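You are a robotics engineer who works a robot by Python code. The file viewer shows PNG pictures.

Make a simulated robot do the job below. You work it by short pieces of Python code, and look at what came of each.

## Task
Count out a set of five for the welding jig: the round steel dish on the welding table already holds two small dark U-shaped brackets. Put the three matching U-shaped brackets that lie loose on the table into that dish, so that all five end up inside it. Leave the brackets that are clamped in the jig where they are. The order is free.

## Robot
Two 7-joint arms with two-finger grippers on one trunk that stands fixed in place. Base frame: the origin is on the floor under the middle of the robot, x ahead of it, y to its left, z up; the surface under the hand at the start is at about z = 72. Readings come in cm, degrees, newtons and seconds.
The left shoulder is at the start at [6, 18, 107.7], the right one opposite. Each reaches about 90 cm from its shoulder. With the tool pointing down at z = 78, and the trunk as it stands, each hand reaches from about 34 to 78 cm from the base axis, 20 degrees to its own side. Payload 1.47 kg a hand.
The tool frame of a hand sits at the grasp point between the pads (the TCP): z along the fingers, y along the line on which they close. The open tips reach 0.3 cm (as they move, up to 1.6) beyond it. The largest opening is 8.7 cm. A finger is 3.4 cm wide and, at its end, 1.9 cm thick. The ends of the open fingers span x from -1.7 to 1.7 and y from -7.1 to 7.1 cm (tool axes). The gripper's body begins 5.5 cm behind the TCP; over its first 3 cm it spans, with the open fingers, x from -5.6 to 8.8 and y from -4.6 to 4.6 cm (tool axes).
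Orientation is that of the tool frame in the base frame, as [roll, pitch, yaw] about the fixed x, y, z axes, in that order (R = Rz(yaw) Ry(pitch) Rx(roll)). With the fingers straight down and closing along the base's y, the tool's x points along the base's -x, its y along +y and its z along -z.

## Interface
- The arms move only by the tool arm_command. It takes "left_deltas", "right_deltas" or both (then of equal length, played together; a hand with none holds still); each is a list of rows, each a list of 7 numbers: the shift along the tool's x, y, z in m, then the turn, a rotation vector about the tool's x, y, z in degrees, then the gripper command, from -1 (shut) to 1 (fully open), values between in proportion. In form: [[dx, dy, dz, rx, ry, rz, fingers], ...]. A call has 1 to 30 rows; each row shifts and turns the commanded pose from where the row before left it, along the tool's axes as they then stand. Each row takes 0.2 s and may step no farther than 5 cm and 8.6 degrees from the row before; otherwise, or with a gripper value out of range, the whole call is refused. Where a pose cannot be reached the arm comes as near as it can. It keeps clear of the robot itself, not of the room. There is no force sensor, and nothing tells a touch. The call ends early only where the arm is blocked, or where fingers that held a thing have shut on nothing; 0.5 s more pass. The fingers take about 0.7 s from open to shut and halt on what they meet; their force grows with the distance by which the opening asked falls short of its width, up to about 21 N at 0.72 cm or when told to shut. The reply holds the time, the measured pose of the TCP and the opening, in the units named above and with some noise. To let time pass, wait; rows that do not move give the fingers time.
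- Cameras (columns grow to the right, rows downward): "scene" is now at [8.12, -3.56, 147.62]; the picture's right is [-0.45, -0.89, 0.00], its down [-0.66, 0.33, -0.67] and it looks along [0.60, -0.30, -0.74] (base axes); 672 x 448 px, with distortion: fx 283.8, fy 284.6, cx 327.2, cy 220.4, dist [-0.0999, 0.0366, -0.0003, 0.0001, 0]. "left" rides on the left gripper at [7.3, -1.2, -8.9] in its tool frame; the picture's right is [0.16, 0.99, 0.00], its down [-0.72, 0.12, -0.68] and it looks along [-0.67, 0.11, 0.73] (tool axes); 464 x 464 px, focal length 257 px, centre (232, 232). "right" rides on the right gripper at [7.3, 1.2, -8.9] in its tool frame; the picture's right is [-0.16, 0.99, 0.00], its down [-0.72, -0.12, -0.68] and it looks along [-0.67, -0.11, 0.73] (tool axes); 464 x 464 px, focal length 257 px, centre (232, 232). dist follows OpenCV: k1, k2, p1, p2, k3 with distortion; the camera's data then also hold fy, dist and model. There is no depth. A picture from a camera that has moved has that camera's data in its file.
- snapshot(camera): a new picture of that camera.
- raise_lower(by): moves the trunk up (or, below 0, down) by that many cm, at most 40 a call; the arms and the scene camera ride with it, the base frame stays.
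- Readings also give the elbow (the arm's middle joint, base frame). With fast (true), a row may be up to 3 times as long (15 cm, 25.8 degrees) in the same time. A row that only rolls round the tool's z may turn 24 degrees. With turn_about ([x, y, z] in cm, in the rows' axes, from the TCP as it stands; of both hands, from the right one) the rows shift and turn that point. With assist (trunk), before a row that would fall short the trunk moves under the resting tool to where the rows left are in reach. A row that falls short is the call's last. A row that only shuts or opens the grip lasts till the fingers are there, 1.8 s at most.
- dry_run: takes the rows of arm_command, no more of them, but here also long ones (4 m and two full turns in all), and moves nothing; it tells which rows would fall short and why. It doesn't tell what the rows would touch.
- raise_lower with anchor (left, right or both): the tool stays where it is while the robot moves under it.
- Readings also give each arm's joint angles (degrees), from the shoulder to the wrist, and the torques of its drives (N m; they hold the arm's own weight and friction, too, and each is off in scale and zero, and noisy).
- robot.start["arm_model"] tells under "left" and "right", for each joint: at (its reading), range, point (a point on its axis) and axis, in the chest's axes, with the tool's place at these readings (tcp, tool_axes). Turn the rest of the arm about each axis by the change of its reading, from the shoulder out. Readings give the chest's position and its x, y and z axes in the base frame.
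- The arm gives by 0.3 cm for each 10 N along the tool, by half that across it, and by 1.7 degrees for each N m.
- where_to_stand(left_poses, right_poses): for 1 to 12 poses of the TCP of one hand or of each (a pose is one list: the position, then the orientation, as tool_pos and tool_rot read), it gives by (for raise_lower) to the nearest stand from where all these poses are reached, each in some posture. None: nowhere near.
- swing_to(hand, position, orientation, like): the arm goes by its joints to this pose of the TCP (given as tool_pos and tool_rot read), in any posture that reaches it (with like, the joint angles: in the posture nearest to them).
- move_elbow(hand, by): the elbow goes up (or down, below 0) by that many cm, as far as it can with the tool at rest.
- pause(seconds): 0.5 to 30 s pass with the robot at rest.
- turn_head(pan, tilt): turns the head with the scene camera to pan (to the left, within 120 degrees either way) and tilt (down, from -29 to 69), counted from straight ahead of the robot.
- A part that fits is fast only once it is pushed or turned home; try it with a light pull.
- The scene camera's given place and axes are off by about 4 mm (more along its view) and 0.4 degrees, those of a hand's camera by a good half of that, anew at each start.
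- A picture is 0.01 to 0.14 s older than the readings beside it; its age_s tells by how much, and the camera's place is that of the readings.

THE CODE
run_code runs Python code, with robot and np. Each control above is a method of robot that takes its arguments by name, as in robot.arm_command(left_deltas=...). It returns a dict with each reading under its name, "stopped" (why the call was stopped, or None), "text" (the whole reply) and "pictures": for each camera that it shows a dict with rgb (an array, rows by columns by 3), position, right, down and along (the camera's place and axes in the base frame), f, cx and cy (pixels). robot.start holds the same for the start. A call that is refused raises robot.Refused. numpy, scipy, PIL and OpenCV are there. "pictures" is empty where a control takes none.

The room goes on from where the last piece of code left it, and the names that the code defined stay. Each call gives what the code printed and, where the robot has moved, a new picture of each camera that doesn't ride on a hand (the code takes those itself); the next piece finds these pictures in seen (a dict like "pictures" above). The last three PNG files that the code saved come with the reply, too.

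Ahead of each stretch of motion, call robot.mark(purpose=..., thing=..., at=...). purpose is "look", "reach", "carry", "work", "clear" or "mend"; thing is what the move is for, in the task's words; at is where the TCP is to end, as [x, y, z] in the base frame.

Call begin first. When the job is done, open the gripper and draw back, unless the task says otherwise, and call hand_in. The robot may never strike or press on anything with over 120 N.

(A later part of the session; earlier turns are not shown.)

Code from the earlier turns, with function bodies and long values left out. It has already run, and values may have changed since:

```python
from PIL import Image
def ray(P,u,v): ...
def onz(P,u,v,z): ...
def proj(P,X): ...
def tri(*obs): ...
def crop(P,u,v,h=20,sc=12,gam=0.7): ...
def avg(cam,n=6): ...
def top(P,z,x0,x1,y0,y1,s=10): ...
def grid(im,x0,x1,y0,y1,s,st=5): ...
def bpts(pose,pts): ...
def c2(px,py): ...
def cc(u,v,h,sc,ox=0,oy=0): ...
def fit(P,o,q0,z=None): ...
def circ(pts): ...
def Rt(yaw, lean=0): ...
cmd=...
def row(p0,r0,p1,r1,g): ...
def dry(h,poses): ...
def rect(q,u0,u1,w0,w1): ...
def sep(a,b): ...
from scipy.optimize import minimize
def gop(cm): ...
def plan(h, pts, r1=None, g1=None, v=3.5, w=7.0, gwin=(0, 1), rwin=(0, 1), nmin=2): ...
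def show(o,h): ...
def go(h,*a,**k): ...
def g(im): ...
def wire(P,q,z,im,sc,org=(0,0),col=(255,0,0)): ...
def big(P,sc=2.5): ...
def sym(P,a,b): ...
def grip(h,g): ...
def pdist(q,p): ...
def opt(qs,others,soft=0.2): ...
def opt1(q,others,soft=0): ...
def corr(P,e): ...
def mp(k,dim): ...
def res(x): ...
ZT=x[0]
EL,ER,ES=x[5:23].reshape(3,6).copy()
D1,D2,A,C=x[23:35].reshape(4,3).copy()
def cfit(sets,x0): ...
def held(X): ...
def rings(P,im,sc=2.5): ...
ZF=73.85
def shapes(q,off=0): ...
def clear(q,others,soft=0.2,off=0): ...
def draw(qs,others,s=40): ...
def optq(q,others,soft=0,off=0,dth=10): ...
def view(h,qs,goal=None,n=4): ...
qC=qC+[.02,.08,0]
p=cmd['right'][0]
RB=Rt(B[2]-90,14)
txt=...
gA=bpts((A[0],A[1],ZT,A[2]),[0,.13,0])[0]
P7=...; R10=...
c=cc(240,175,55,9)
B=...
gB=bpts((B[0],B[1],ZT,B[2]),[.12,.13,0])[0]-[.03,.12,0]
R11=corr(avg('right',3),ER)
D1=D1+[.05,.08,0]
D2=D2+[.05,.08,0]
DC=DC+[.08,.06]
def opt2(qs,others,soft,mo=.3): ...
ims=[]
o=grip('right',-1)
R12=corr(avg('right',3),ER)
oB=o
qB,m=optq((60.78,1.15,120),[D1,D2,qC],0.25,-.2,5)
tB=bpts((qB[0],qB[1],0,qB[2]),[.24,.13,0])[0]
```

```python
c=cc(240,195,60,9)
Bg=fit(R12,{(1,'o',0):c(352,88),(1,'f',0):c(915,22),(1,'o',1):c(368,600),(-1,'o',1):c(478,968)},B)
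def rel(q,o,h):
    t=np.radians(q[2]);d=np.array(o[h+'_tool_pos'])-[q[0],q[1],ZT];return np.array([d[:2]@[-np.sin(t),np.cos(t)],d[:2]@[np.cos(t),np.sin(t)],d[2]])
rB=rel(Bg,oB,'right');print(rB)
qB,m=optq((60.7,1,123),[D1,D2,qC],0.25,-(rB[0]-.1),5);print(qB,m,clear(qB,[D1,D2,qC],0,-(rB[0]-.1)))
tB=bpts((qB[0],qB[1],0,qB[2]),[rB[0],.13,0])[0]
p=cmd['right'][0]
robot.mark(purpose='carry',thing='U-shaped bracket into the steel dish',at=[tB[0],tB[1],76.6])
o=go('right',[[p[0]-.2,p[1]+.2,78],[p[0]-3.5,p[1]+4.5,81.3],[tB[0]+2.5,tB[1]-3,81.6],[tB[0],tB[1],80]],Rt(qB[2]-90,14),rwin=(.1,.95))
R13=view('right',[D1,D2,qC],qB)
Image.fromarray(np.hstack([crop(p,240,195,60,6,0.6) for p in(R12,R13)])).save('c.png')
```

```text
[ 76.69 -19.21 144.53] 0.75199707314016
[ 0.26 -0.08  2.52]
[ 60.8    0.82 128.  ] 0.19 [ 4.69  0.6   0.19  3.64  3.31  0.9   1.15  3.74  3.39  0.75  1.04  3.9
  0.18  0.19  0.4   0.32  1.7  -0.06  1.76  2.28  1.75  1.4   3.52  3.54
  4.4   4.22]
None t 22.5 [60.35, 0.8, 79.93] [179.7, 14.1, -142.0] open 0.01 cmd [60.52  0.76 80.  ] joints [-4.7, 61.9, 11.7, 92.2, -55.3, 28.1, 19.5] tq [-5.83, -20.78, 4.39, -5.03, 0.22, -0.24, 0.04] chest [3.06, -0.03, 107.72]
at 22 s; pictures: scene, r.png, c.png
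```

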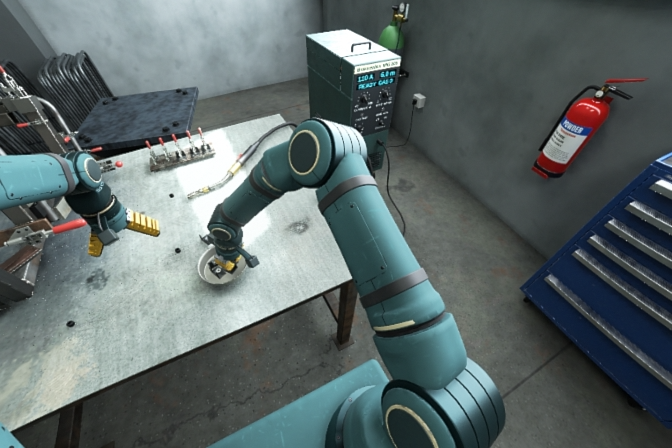

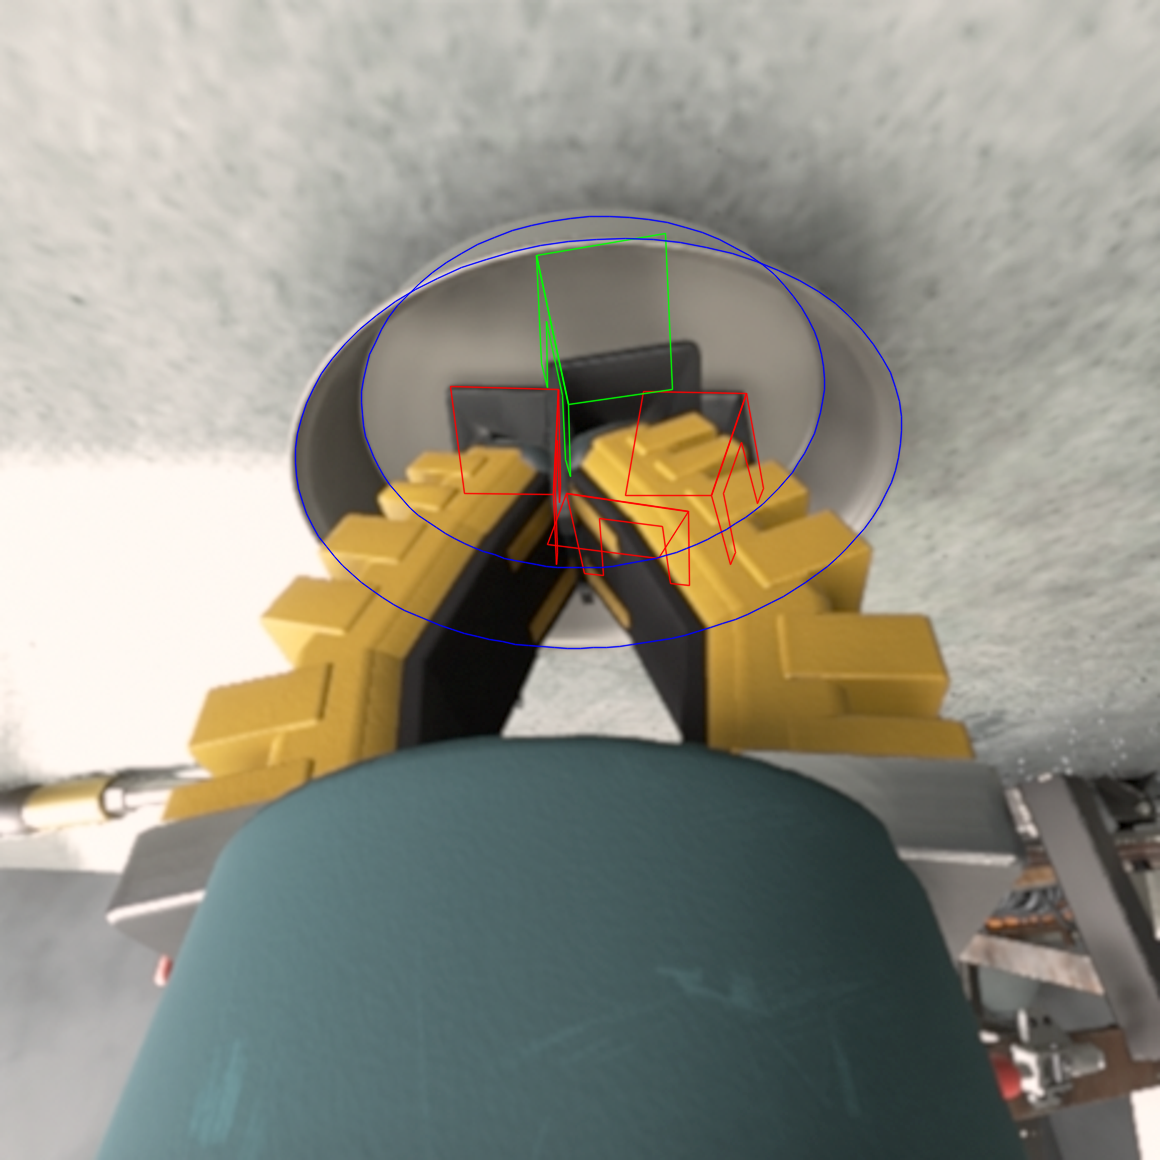

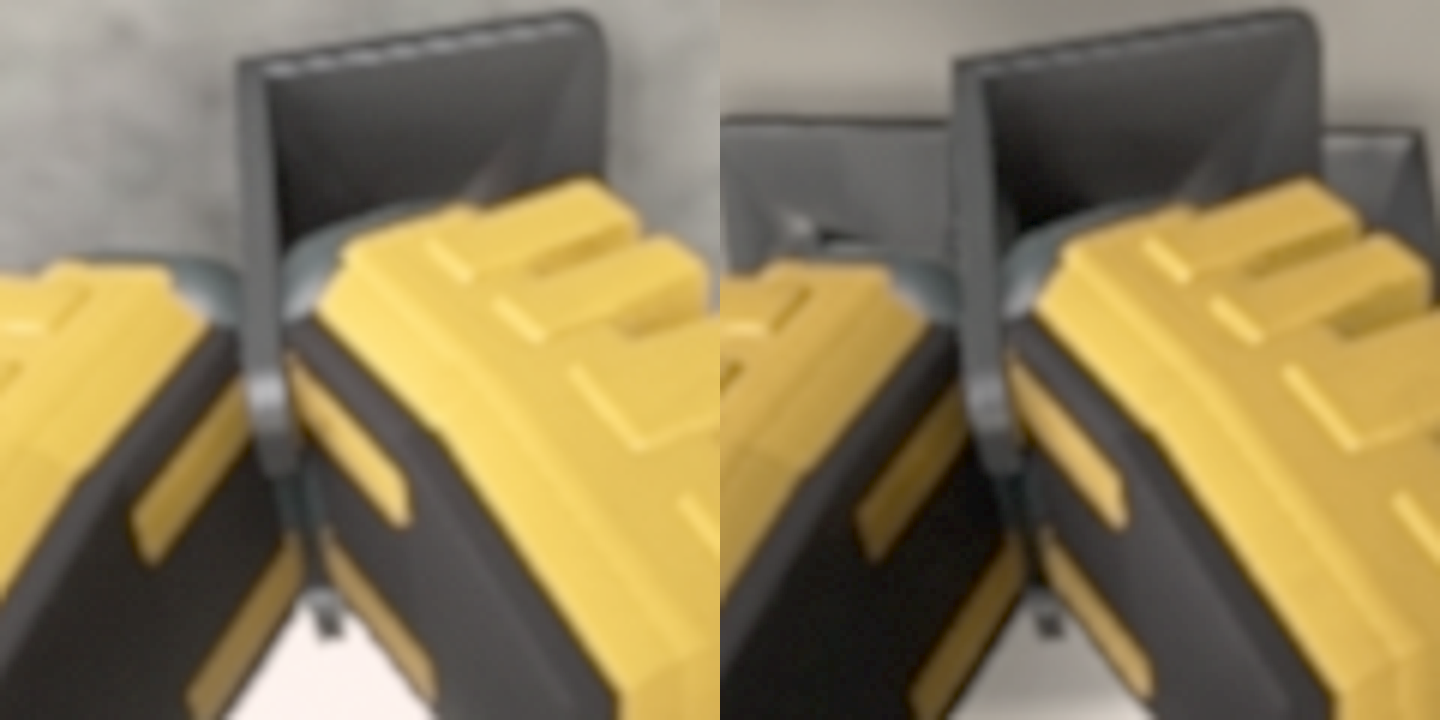

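```python
tB=bpts((qB[0],qB[1],0,qB[2]),[rB[0],-.05,0])[0];print(tB)
t=tB+[.1,-.02,0]
robot.mark(purpose='carry',thing='U-shaped bracket into the steel dish',at=[t[0],t[1],76.8])
o=go('right',[[t[0],t[1],79],[t[0],t[1],76.8]],v=1.1)
R14=view('right',[D1,D2,qC],qB)
Image.fromarray(np.hstack([crop(p,240,195,60,6,0.6) for p in(R13,R14)])).save('c.png')
Lv=corr(avg('left',3),EL);Image.fromarray(crop(Lv,80,80,80,6,0.8)).save('l.png')
```

```text
[60.63  0.62  0.  ]
None t 23.6 [60.76, 0.76, 76.79] [-179.8, 14.1, -141.9] open 0.01 cmd [60.73  0.6  76.8 ] joints [-5.1, 65.6, 9.3, 90.1, -56.7, 25.5, 20.3] tq [-6.41, -20.99, 3.41, -4.77, 0.1, -0.29, 0.03] chest [3.04, -0.01, 107.72]
at 24 s; pictures: scene, r.png, c.png, l.png
```

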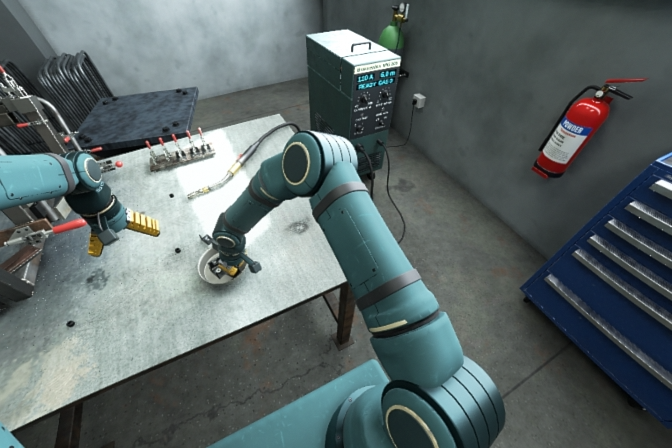

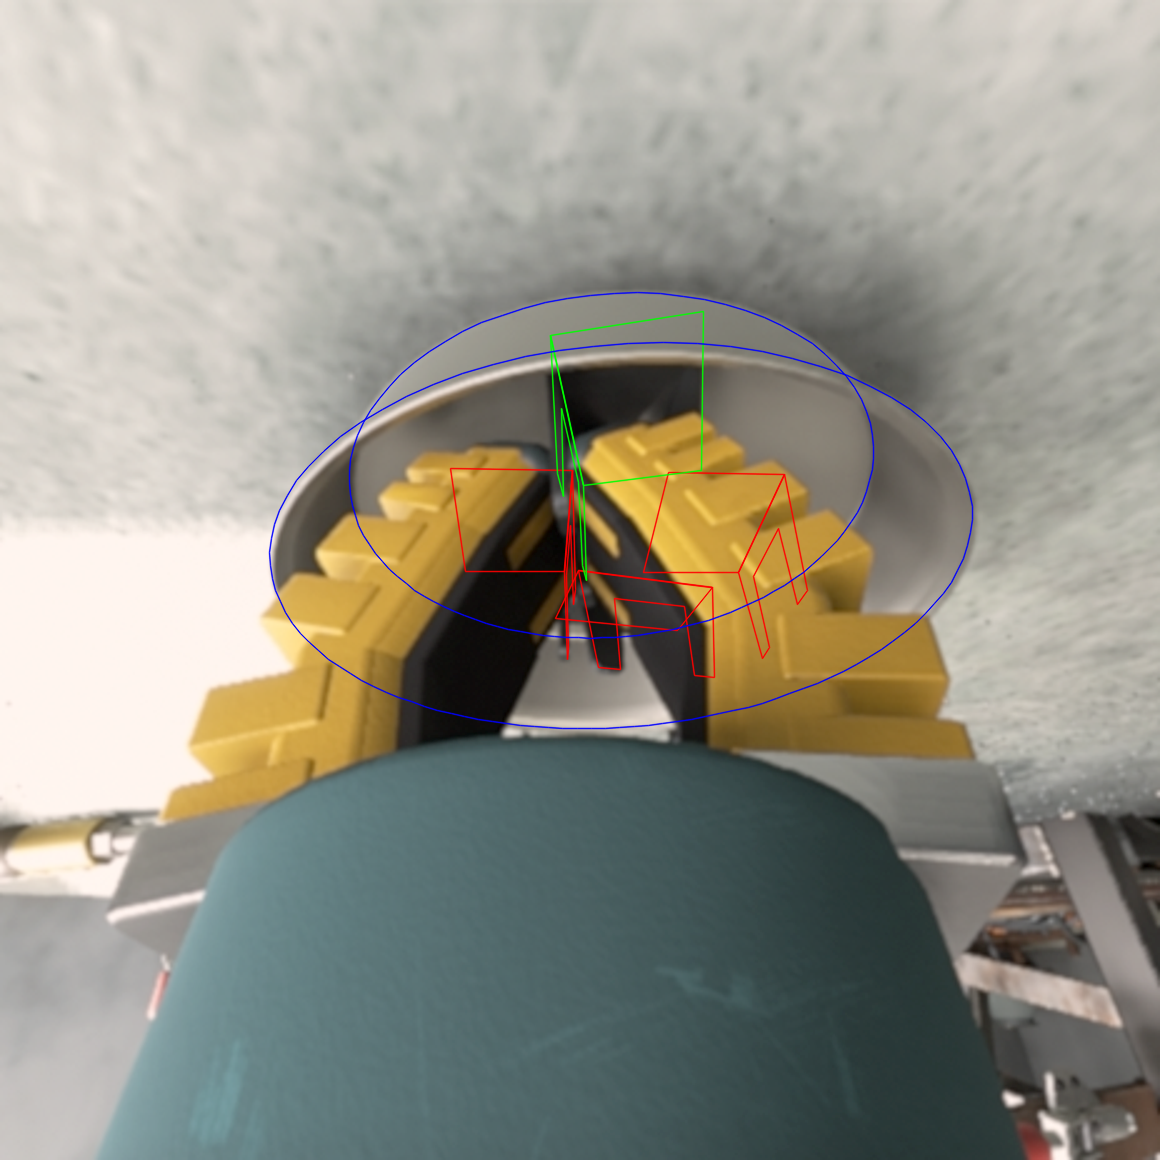

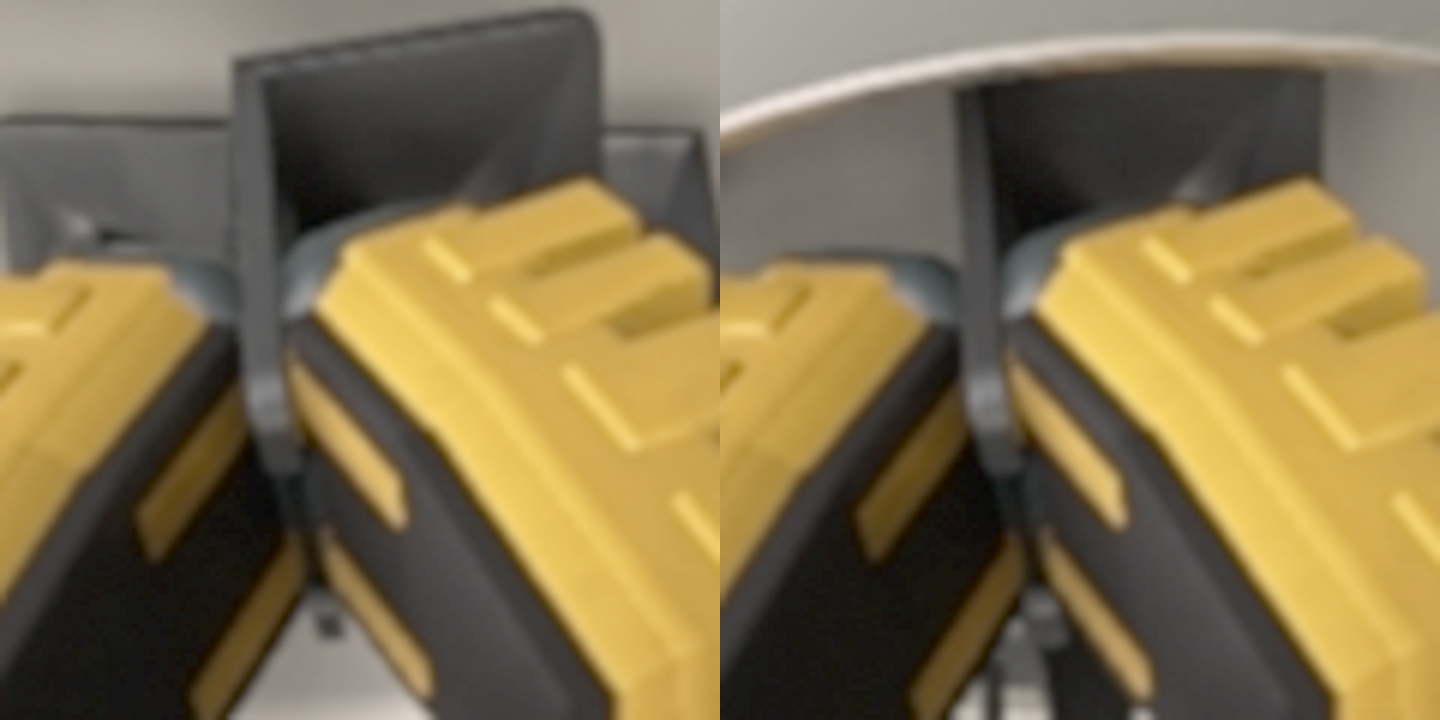

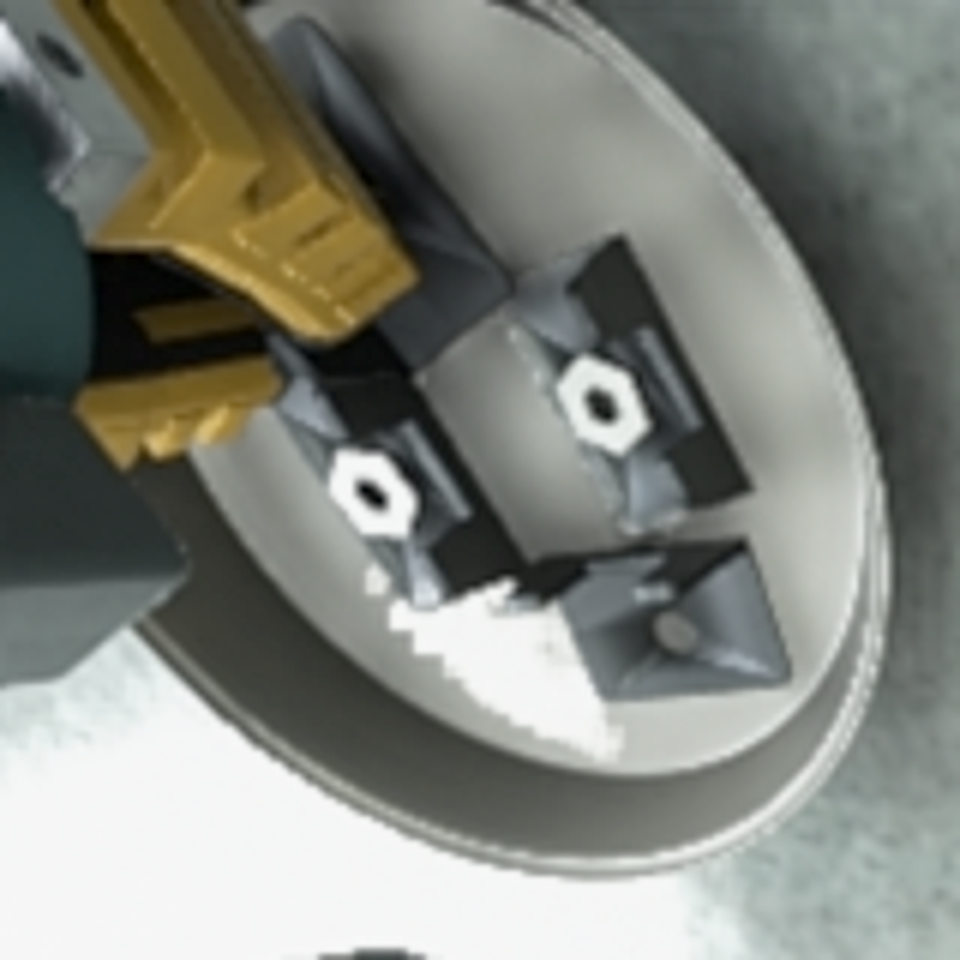

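```python
robot.mark(purpose='clear',thing='U-shaped bracket in the steel dish',at=[52,-27,92])
o=grip('right',gop(1.25))
p=cmd['right'][0]
o=go('right',[[p[0]-.1,p[1]-.1,79.5],[p[0]-1,p[1]-3,84],[52,-27,92]],Rt(15,0),1.0,gwin=(.45,1),rwin=(.2,1))
Lv=view('left',[D1,D2,qC],qB)
Image.fromarray(crop(Lv,80,80,80,7,0.8)).save('l.png')
P8=corr(avg('scene',4),ES);Image.fromarray(np.hstack([crop(P7,222,258,35,10),crop(P8,222,258,35,10)])).save('b.png')
for l in(11,13,15):print(l,dry('left',[([gA[0],gA[1],78.5],Rt(A[2]+90,l)),([gA[0]+.4,gA[1],74.9],Rt(A[2]+90,l)),([gA[0]-2,gA[1],81],Rt(A[2]+90,l)),([60.8,4,81],Rt(-60,l)),([60.8,4,76.6],Rt(-60,l))]))
```

```text
None t 24.4 [60.75, 0.76, 76.79] [-179.8, 14.1, -141.9] open 1.56 cmd [60.73  0.6  76.8 ] joints [-5.1, 65.6, 9.3, 90.1, -56.7, 25.5, 20.3] tq [-5.63, -21.64, 3.69, -4.68, 0.1, -0.33, 0.1] chest [3.04, -0.02, 107.72]
None t 27.5 [51.86, -27.03, 92.13] [179.9, -0.1, -164.6] open 8.7 cmd [ 52. -27.  92.] joints [18.7, 31.2, 12.4, 108.6, -38.6, 44.8, 5.3] tq [-4.6, -16.6, 2.62, -5.19, -0.03, 0.02, 0.09] chest [3.03, -0.02, 107.66]
11 left hand would fall short: row 2 (row 2: the arm is stretched; short by 0.8 cm and 0.0 degrees; another posture of the arm reaches the last pose; with assist the robot looks for a place from which the rows are in reach)
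13 every row is in reach
15 every row is in reach
at 27 s; pictures: scene, r.png, l.png, b.png
```

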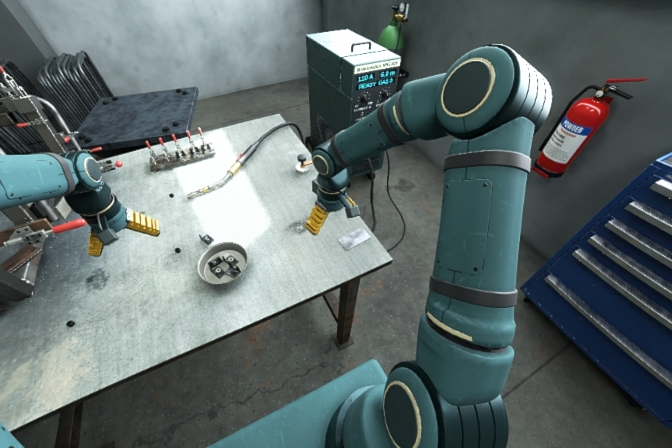

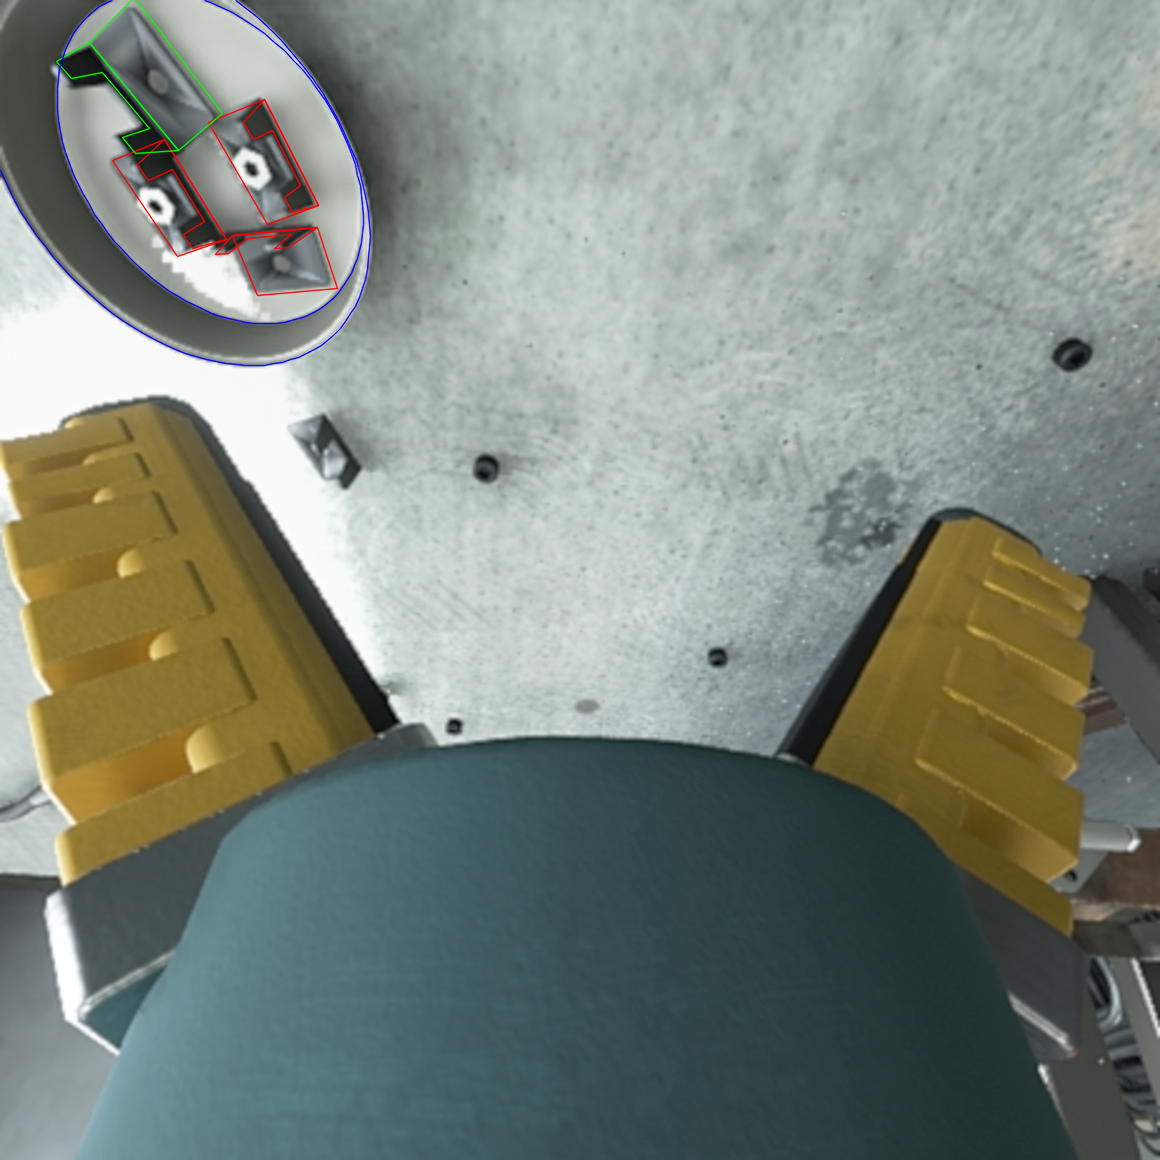

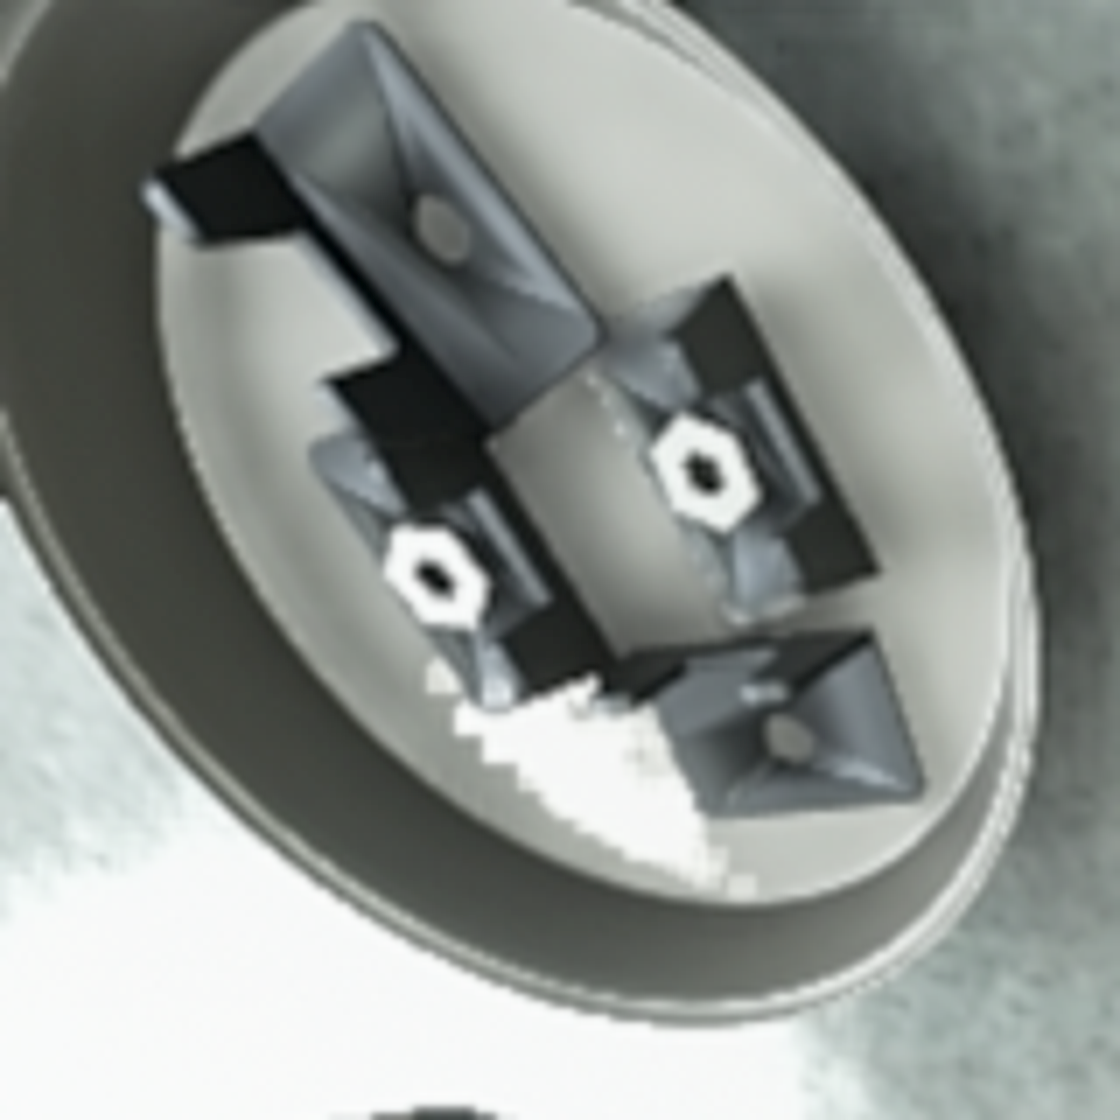

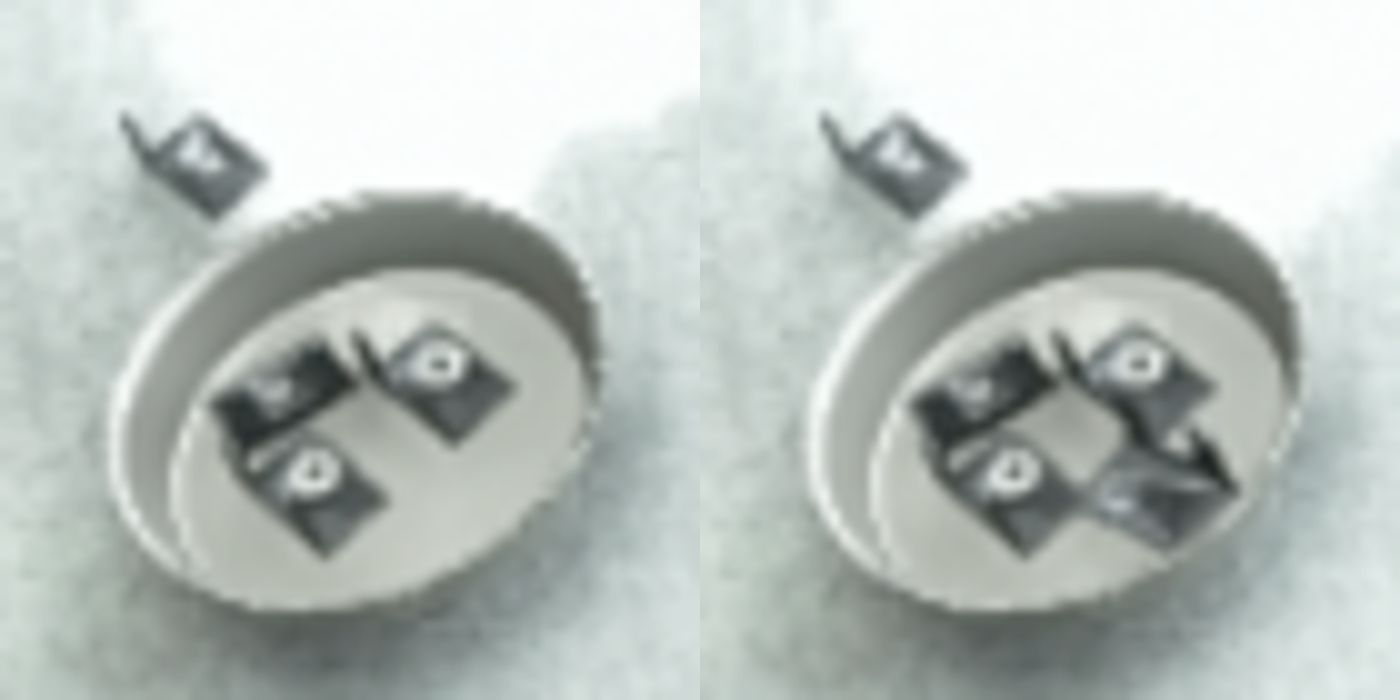

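```python
c=cc(80,80,80,7)
qB=fit(Lv,{(1,'f',0):c(366,8),(1,'i',0):c(252,130),(-1,'i',0):c(493,436),(-1,'f',0):c(612,338)},qB,ZF+.08)
for off in(-.3,0,.3):print(off,optq((60.79,4.16,-150),[D1,D2,qC,qB],2.5,off,20))
print(dry('left',[([gA[0],gA[1],78.5],Rt(A[2]+90,14))]))
robot.mark(purpose='reach',thing='loose U-shaped bracket behind the dish',at=[gA[0],gA[1],75.1])
o=go('left',[[gA[0]-2.2,gA[1]+1.5,83.5],[gA[0],gA[1],78.3]],Rt(A[2]+90,14),gop(2.4),rwin=(0,.9),gwin=(0,.8))
L1=corr(avg('left',4),EL)
im=wire(L1,A,ZT,big(L1),2.5)
for q in(D1,D2,qC):wire(L1,q,ZF,im,2.5)
Image.fromarray(rings(L1,im)).save('r.png')
Image.fromarray(crop(L1,230,140,60,9,0.7)).save('c.png')
```

```text
[ 61.04   0.72 127.72] 0.949718324406291
-0.3 (array([  60.86,    3.98, -148.01]), np.float64(0.37))
0 (array([  60.8 ,    3.86, -152.08]), np.float64(0.33))
0.3 (array([  60.71,    3.68, -157.75]), np.float64(0.29))
every row is in reach
None t 30.2 [77.13, 7.61, 78.51] [-179.9, 13.9, -152.1] open 2.65 cmd [77.13  7.48 78.3 ] joints [-11.7, 85.8, -16.4, 35.2, -15.0, 52.5, 45.7] tq [-9.27, -27.36, -1.17, -6.65, -0.57, -0.42, 0.14] chest [3.02, -0.02, 107.66]
at 30 s; pictures: scene, r.png, c.png
```

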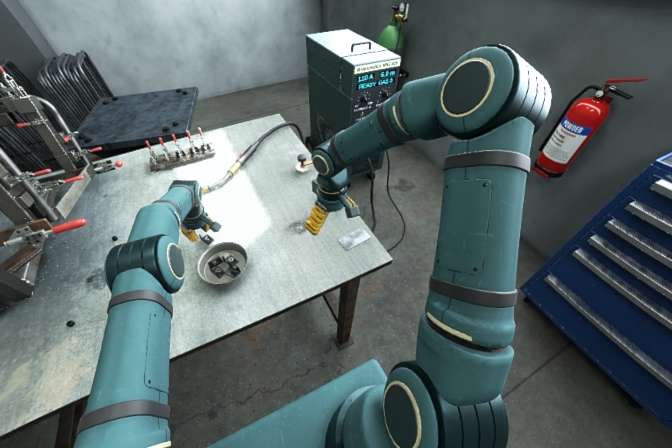

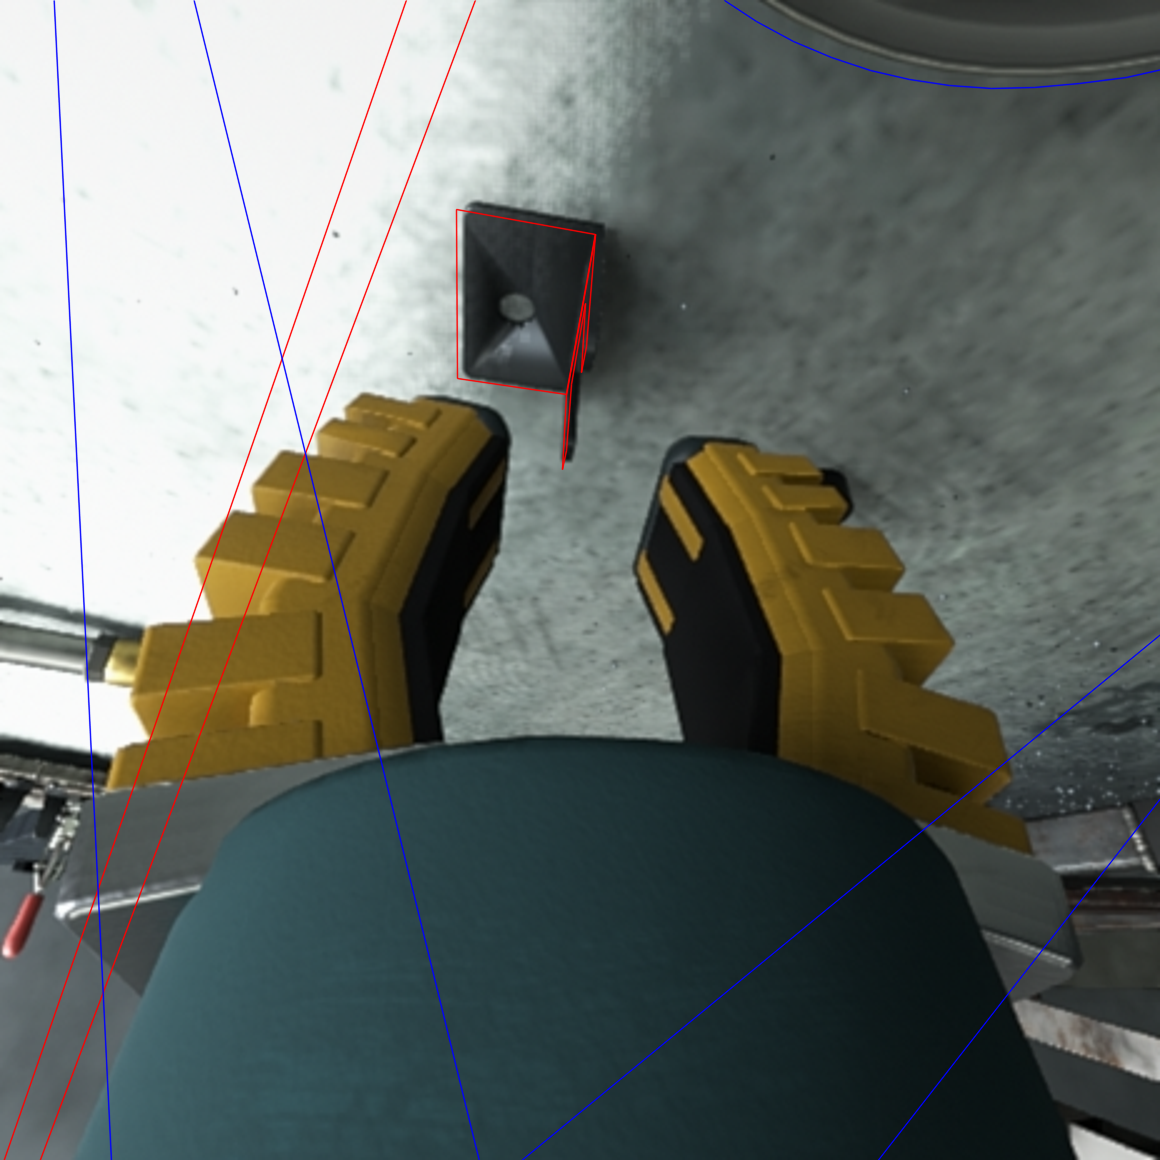

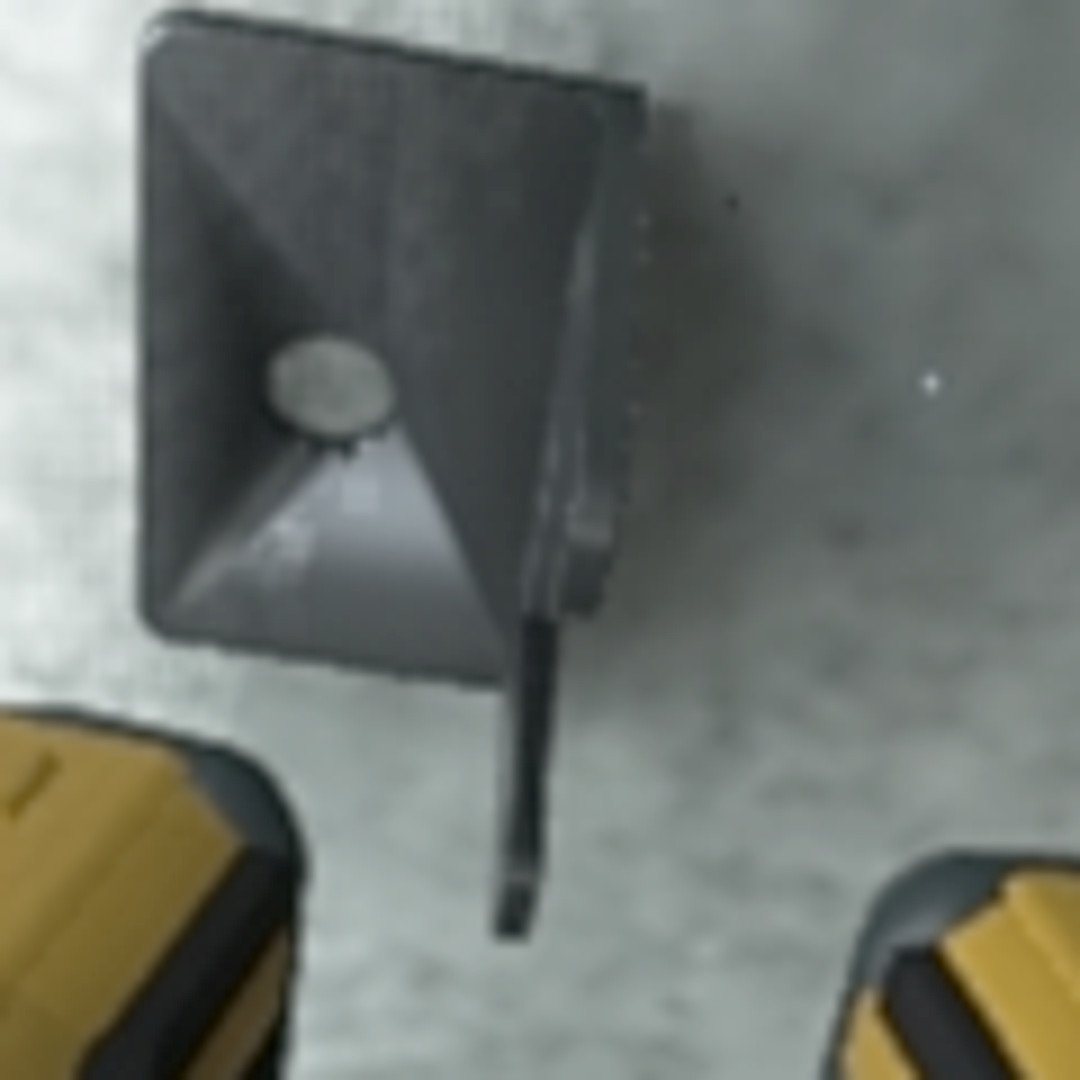

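```python
c=cc(230,140,60,9)
A=fit(L1,{(-1,'o',0):c(648,88),(-1,'f',0):c(138,12),(1,'f',0):c(138,636),(1,'i',0):c(503,690),(1,'o',1):c(528,948)},A)
gA=bpts((A[0],A[1],ZT,A[2]),[-.15,.15,0])[0]-[0,.1,0]
robot.mark(purpose='reach',thing='loose U-shaped bracket behind the dish',at=[gA[0],gA[1],75.0])
o=go('left',[[gA[0],gA[1],77.2],[gA[0],gA[1],74.95]],Rt(A[2]+90,14),v=1.4)
L2=corr(avg('left',3),EL)
Image.fromarray(wire(L2,A,ZT,(255*(big(L2)/255.)**.75).astype(np.uint8),2.5)).save('r.png')
```

```text
[ 76.79   7.64 -61.61] 0.8615680169084499
None t 31.3 [76.82, 7.45, 74.74] [180.0, 13.9, -151.6] open 2.65 cmd [76.73  7.33 74.95] joints [-10.7, 89.8, -16.7, 32.5, -15.0, 51.1, 46.6] tq [-9.14, -28.87, -1.14, -6.31, -0.56, -0.41, 0.3] chest [3.05, -0.02, 107.66]
at 31 s; pictures: scene, r.png
```

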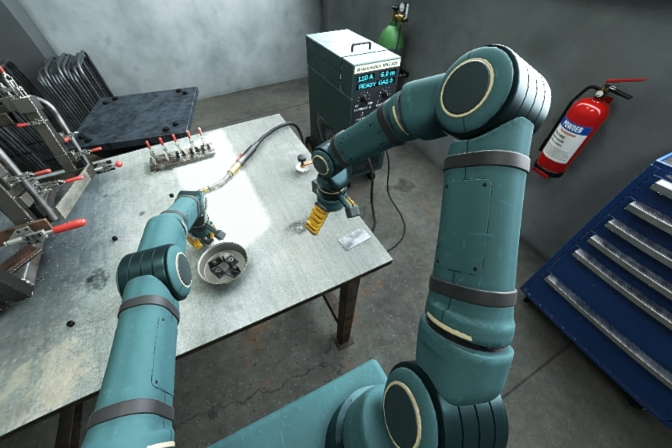

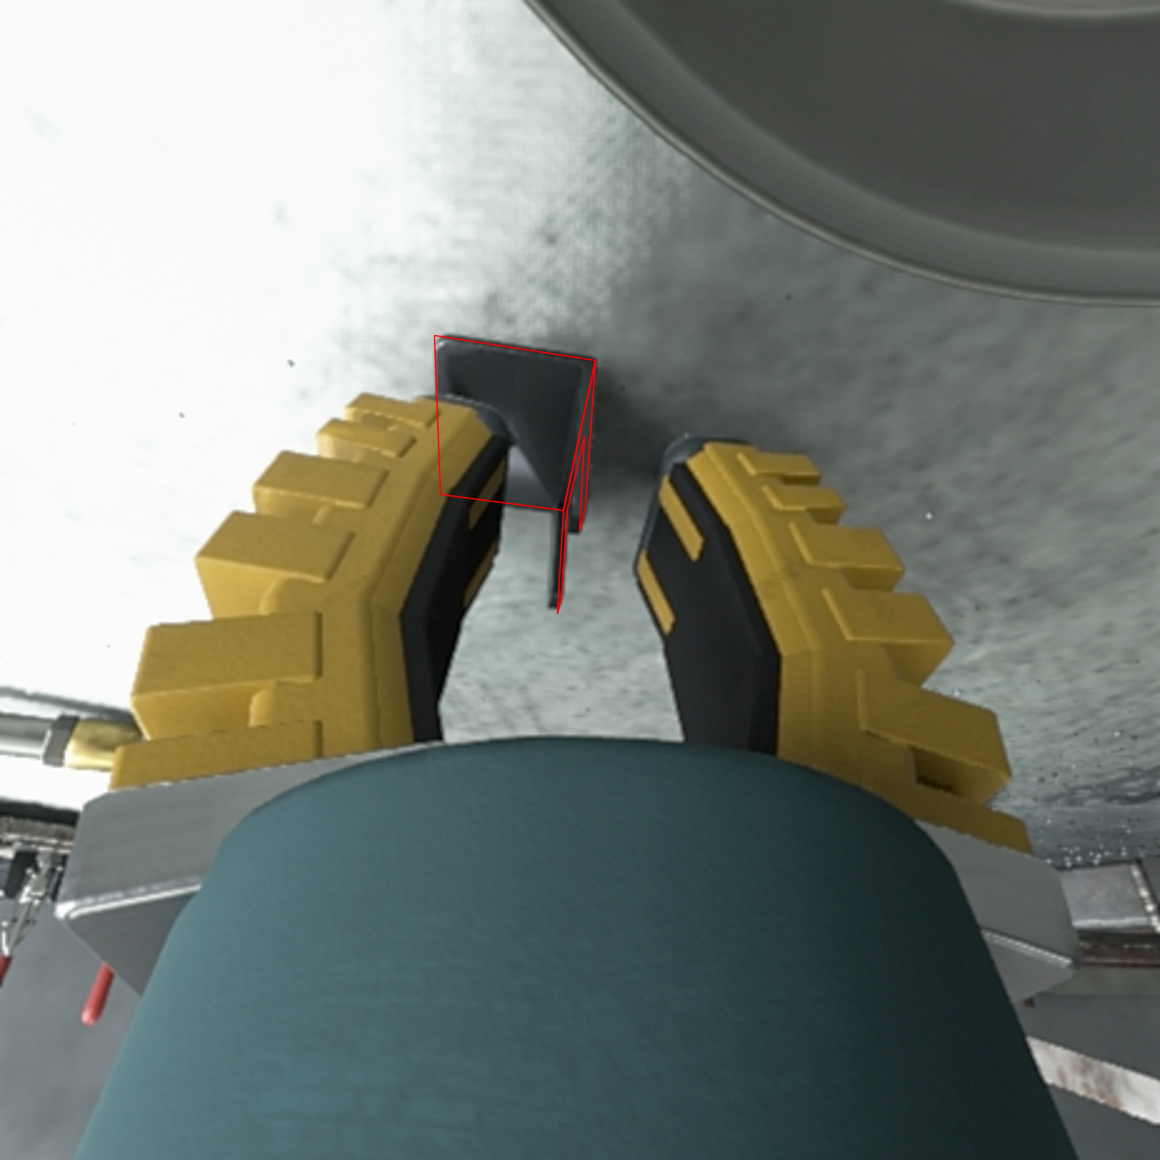

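```python
p,r,_=cmd['left'];p1=p+[.04,-.08,.22]
o=robot.arm_command(left_deltas=[row(p,r,p1,r,-1),[0,0,0,0,0,0,-1]]);cmd['left']=[p1,r,-1];show(o,'left');oA=o
L3=corr(avg('left',3),EL)
Image.fromarray(crop(L3,225,190,60,9,0.6)).save('c.png')
```

```text
None t 32.1 [76.86, 7.36, 75.15] [180.0, 13.9, -151.6] open 0.02 cmd [76.77  7.25 75.17] joints [-10.7, 90.0, -16.6, 31.8, -15.0, 51.7, 46.6] tq [-9.34, -28.15, -1.18, -6.46, -0.56, -0.36, 0.18] chest [3.03, -0.02, 107.66]
at 32 s; pictures: scene, c.png
```

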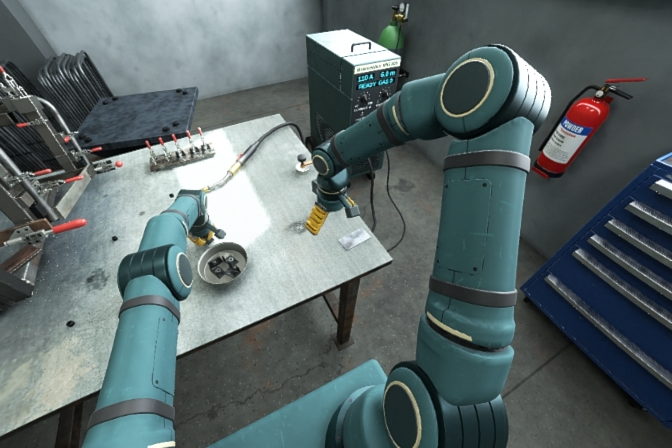

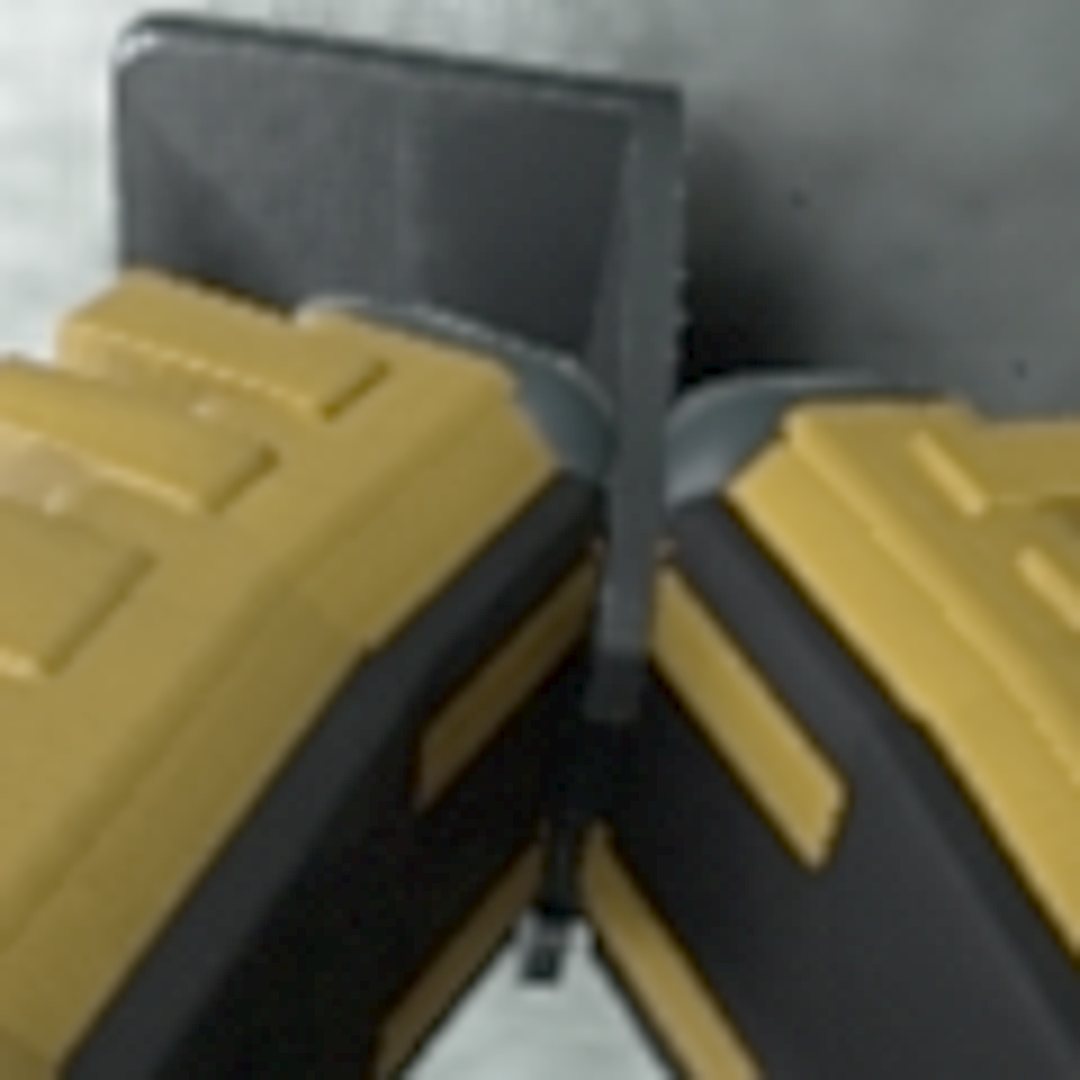

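```python
c=cc(225,190,60,9)
Ag=fit(L3,{(-1,'o',0):c(685,87),(-1,'f',0):c(112,16),(1,'o',1):c(558,992)},A)
rA=rel(Ag,oA,'left');print(rA)
qA,m=optq((60.8,3.9,-152),[D1,D2,qC,qB],2.5,-(rA[0]+.1),10);print(qA,m,clear(qA,[D1,D2,qC,qB],2.5,-(rA[0]+.1)))
tA=bpts((qA[0],qA[1],0,qA[2]),[rA[0],rA[1],0])[0]
p=cmd['left'][0]
args=('left',[[p[0]-.2,p[1],78.5],[p[0]-3,p[1]-.7,81.5],[tA[0]+3,tA[1]+.6,81.8],[tA[0],tA[1],80.4]],Rt(qA[2]+90,14))
rows,_=plan(*args,rwin=(.1,.97),w=8.3);txt=robot.dry_run(left_deltas=rows)['text'];print(len(rows),txt)
if txt.startswith('every'):
    robot.mark(purpose='carry',thing='U-shaped bracket into the steel dish',at=[tA[0],tA[1],77.1])
    o=go(*args,rwin=(.1,.97),w=8.3)
    L4=view('left',[D1,D2,qC,qB],qA)
    Image.fromarray(np.hstack([crop(p,225,190,60,6,0.6) for p in(L3,L4)])).save('c.png')
    Image.fromarray(draw([qA],[D1,D2,qC,qB],35)).save('a.png')
```

```text
[ 76.82   7.53 -61.04] 1.0073746842638513
[-0.05  0.17  2.7 ]
[  60.81    3.88 -151.43] 0.34 [2.2  4.24 1.54 0.34 3.89 6.74 2.32 1.42 3.92 6.79 2.13 1.17 3.05 0.55
 1.13 0.89 2.26 2.68 0.34 0.61 0.34 1.55 6.65 4.16 2.22 1.67 0.38 0.34
 0.84 0.62]
17 every row is in reach
None t 35.8 [60.68, 4.0, 80.33] [-179.8, 14.2, 118.5] open 0.02 cmd [60.64  3.85 80.4 ] joints [-0.5, 59.0, 8.9, 91.8, -35.0, 27.9, -27.0] tq [-7.85, -24.35, 3.29, -2.95, -0.36, -0.39, 0.24] chest [3.04, -0.03, 107.66]
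at 36 s; pictures: scene, r.png, c.png, a.png
```

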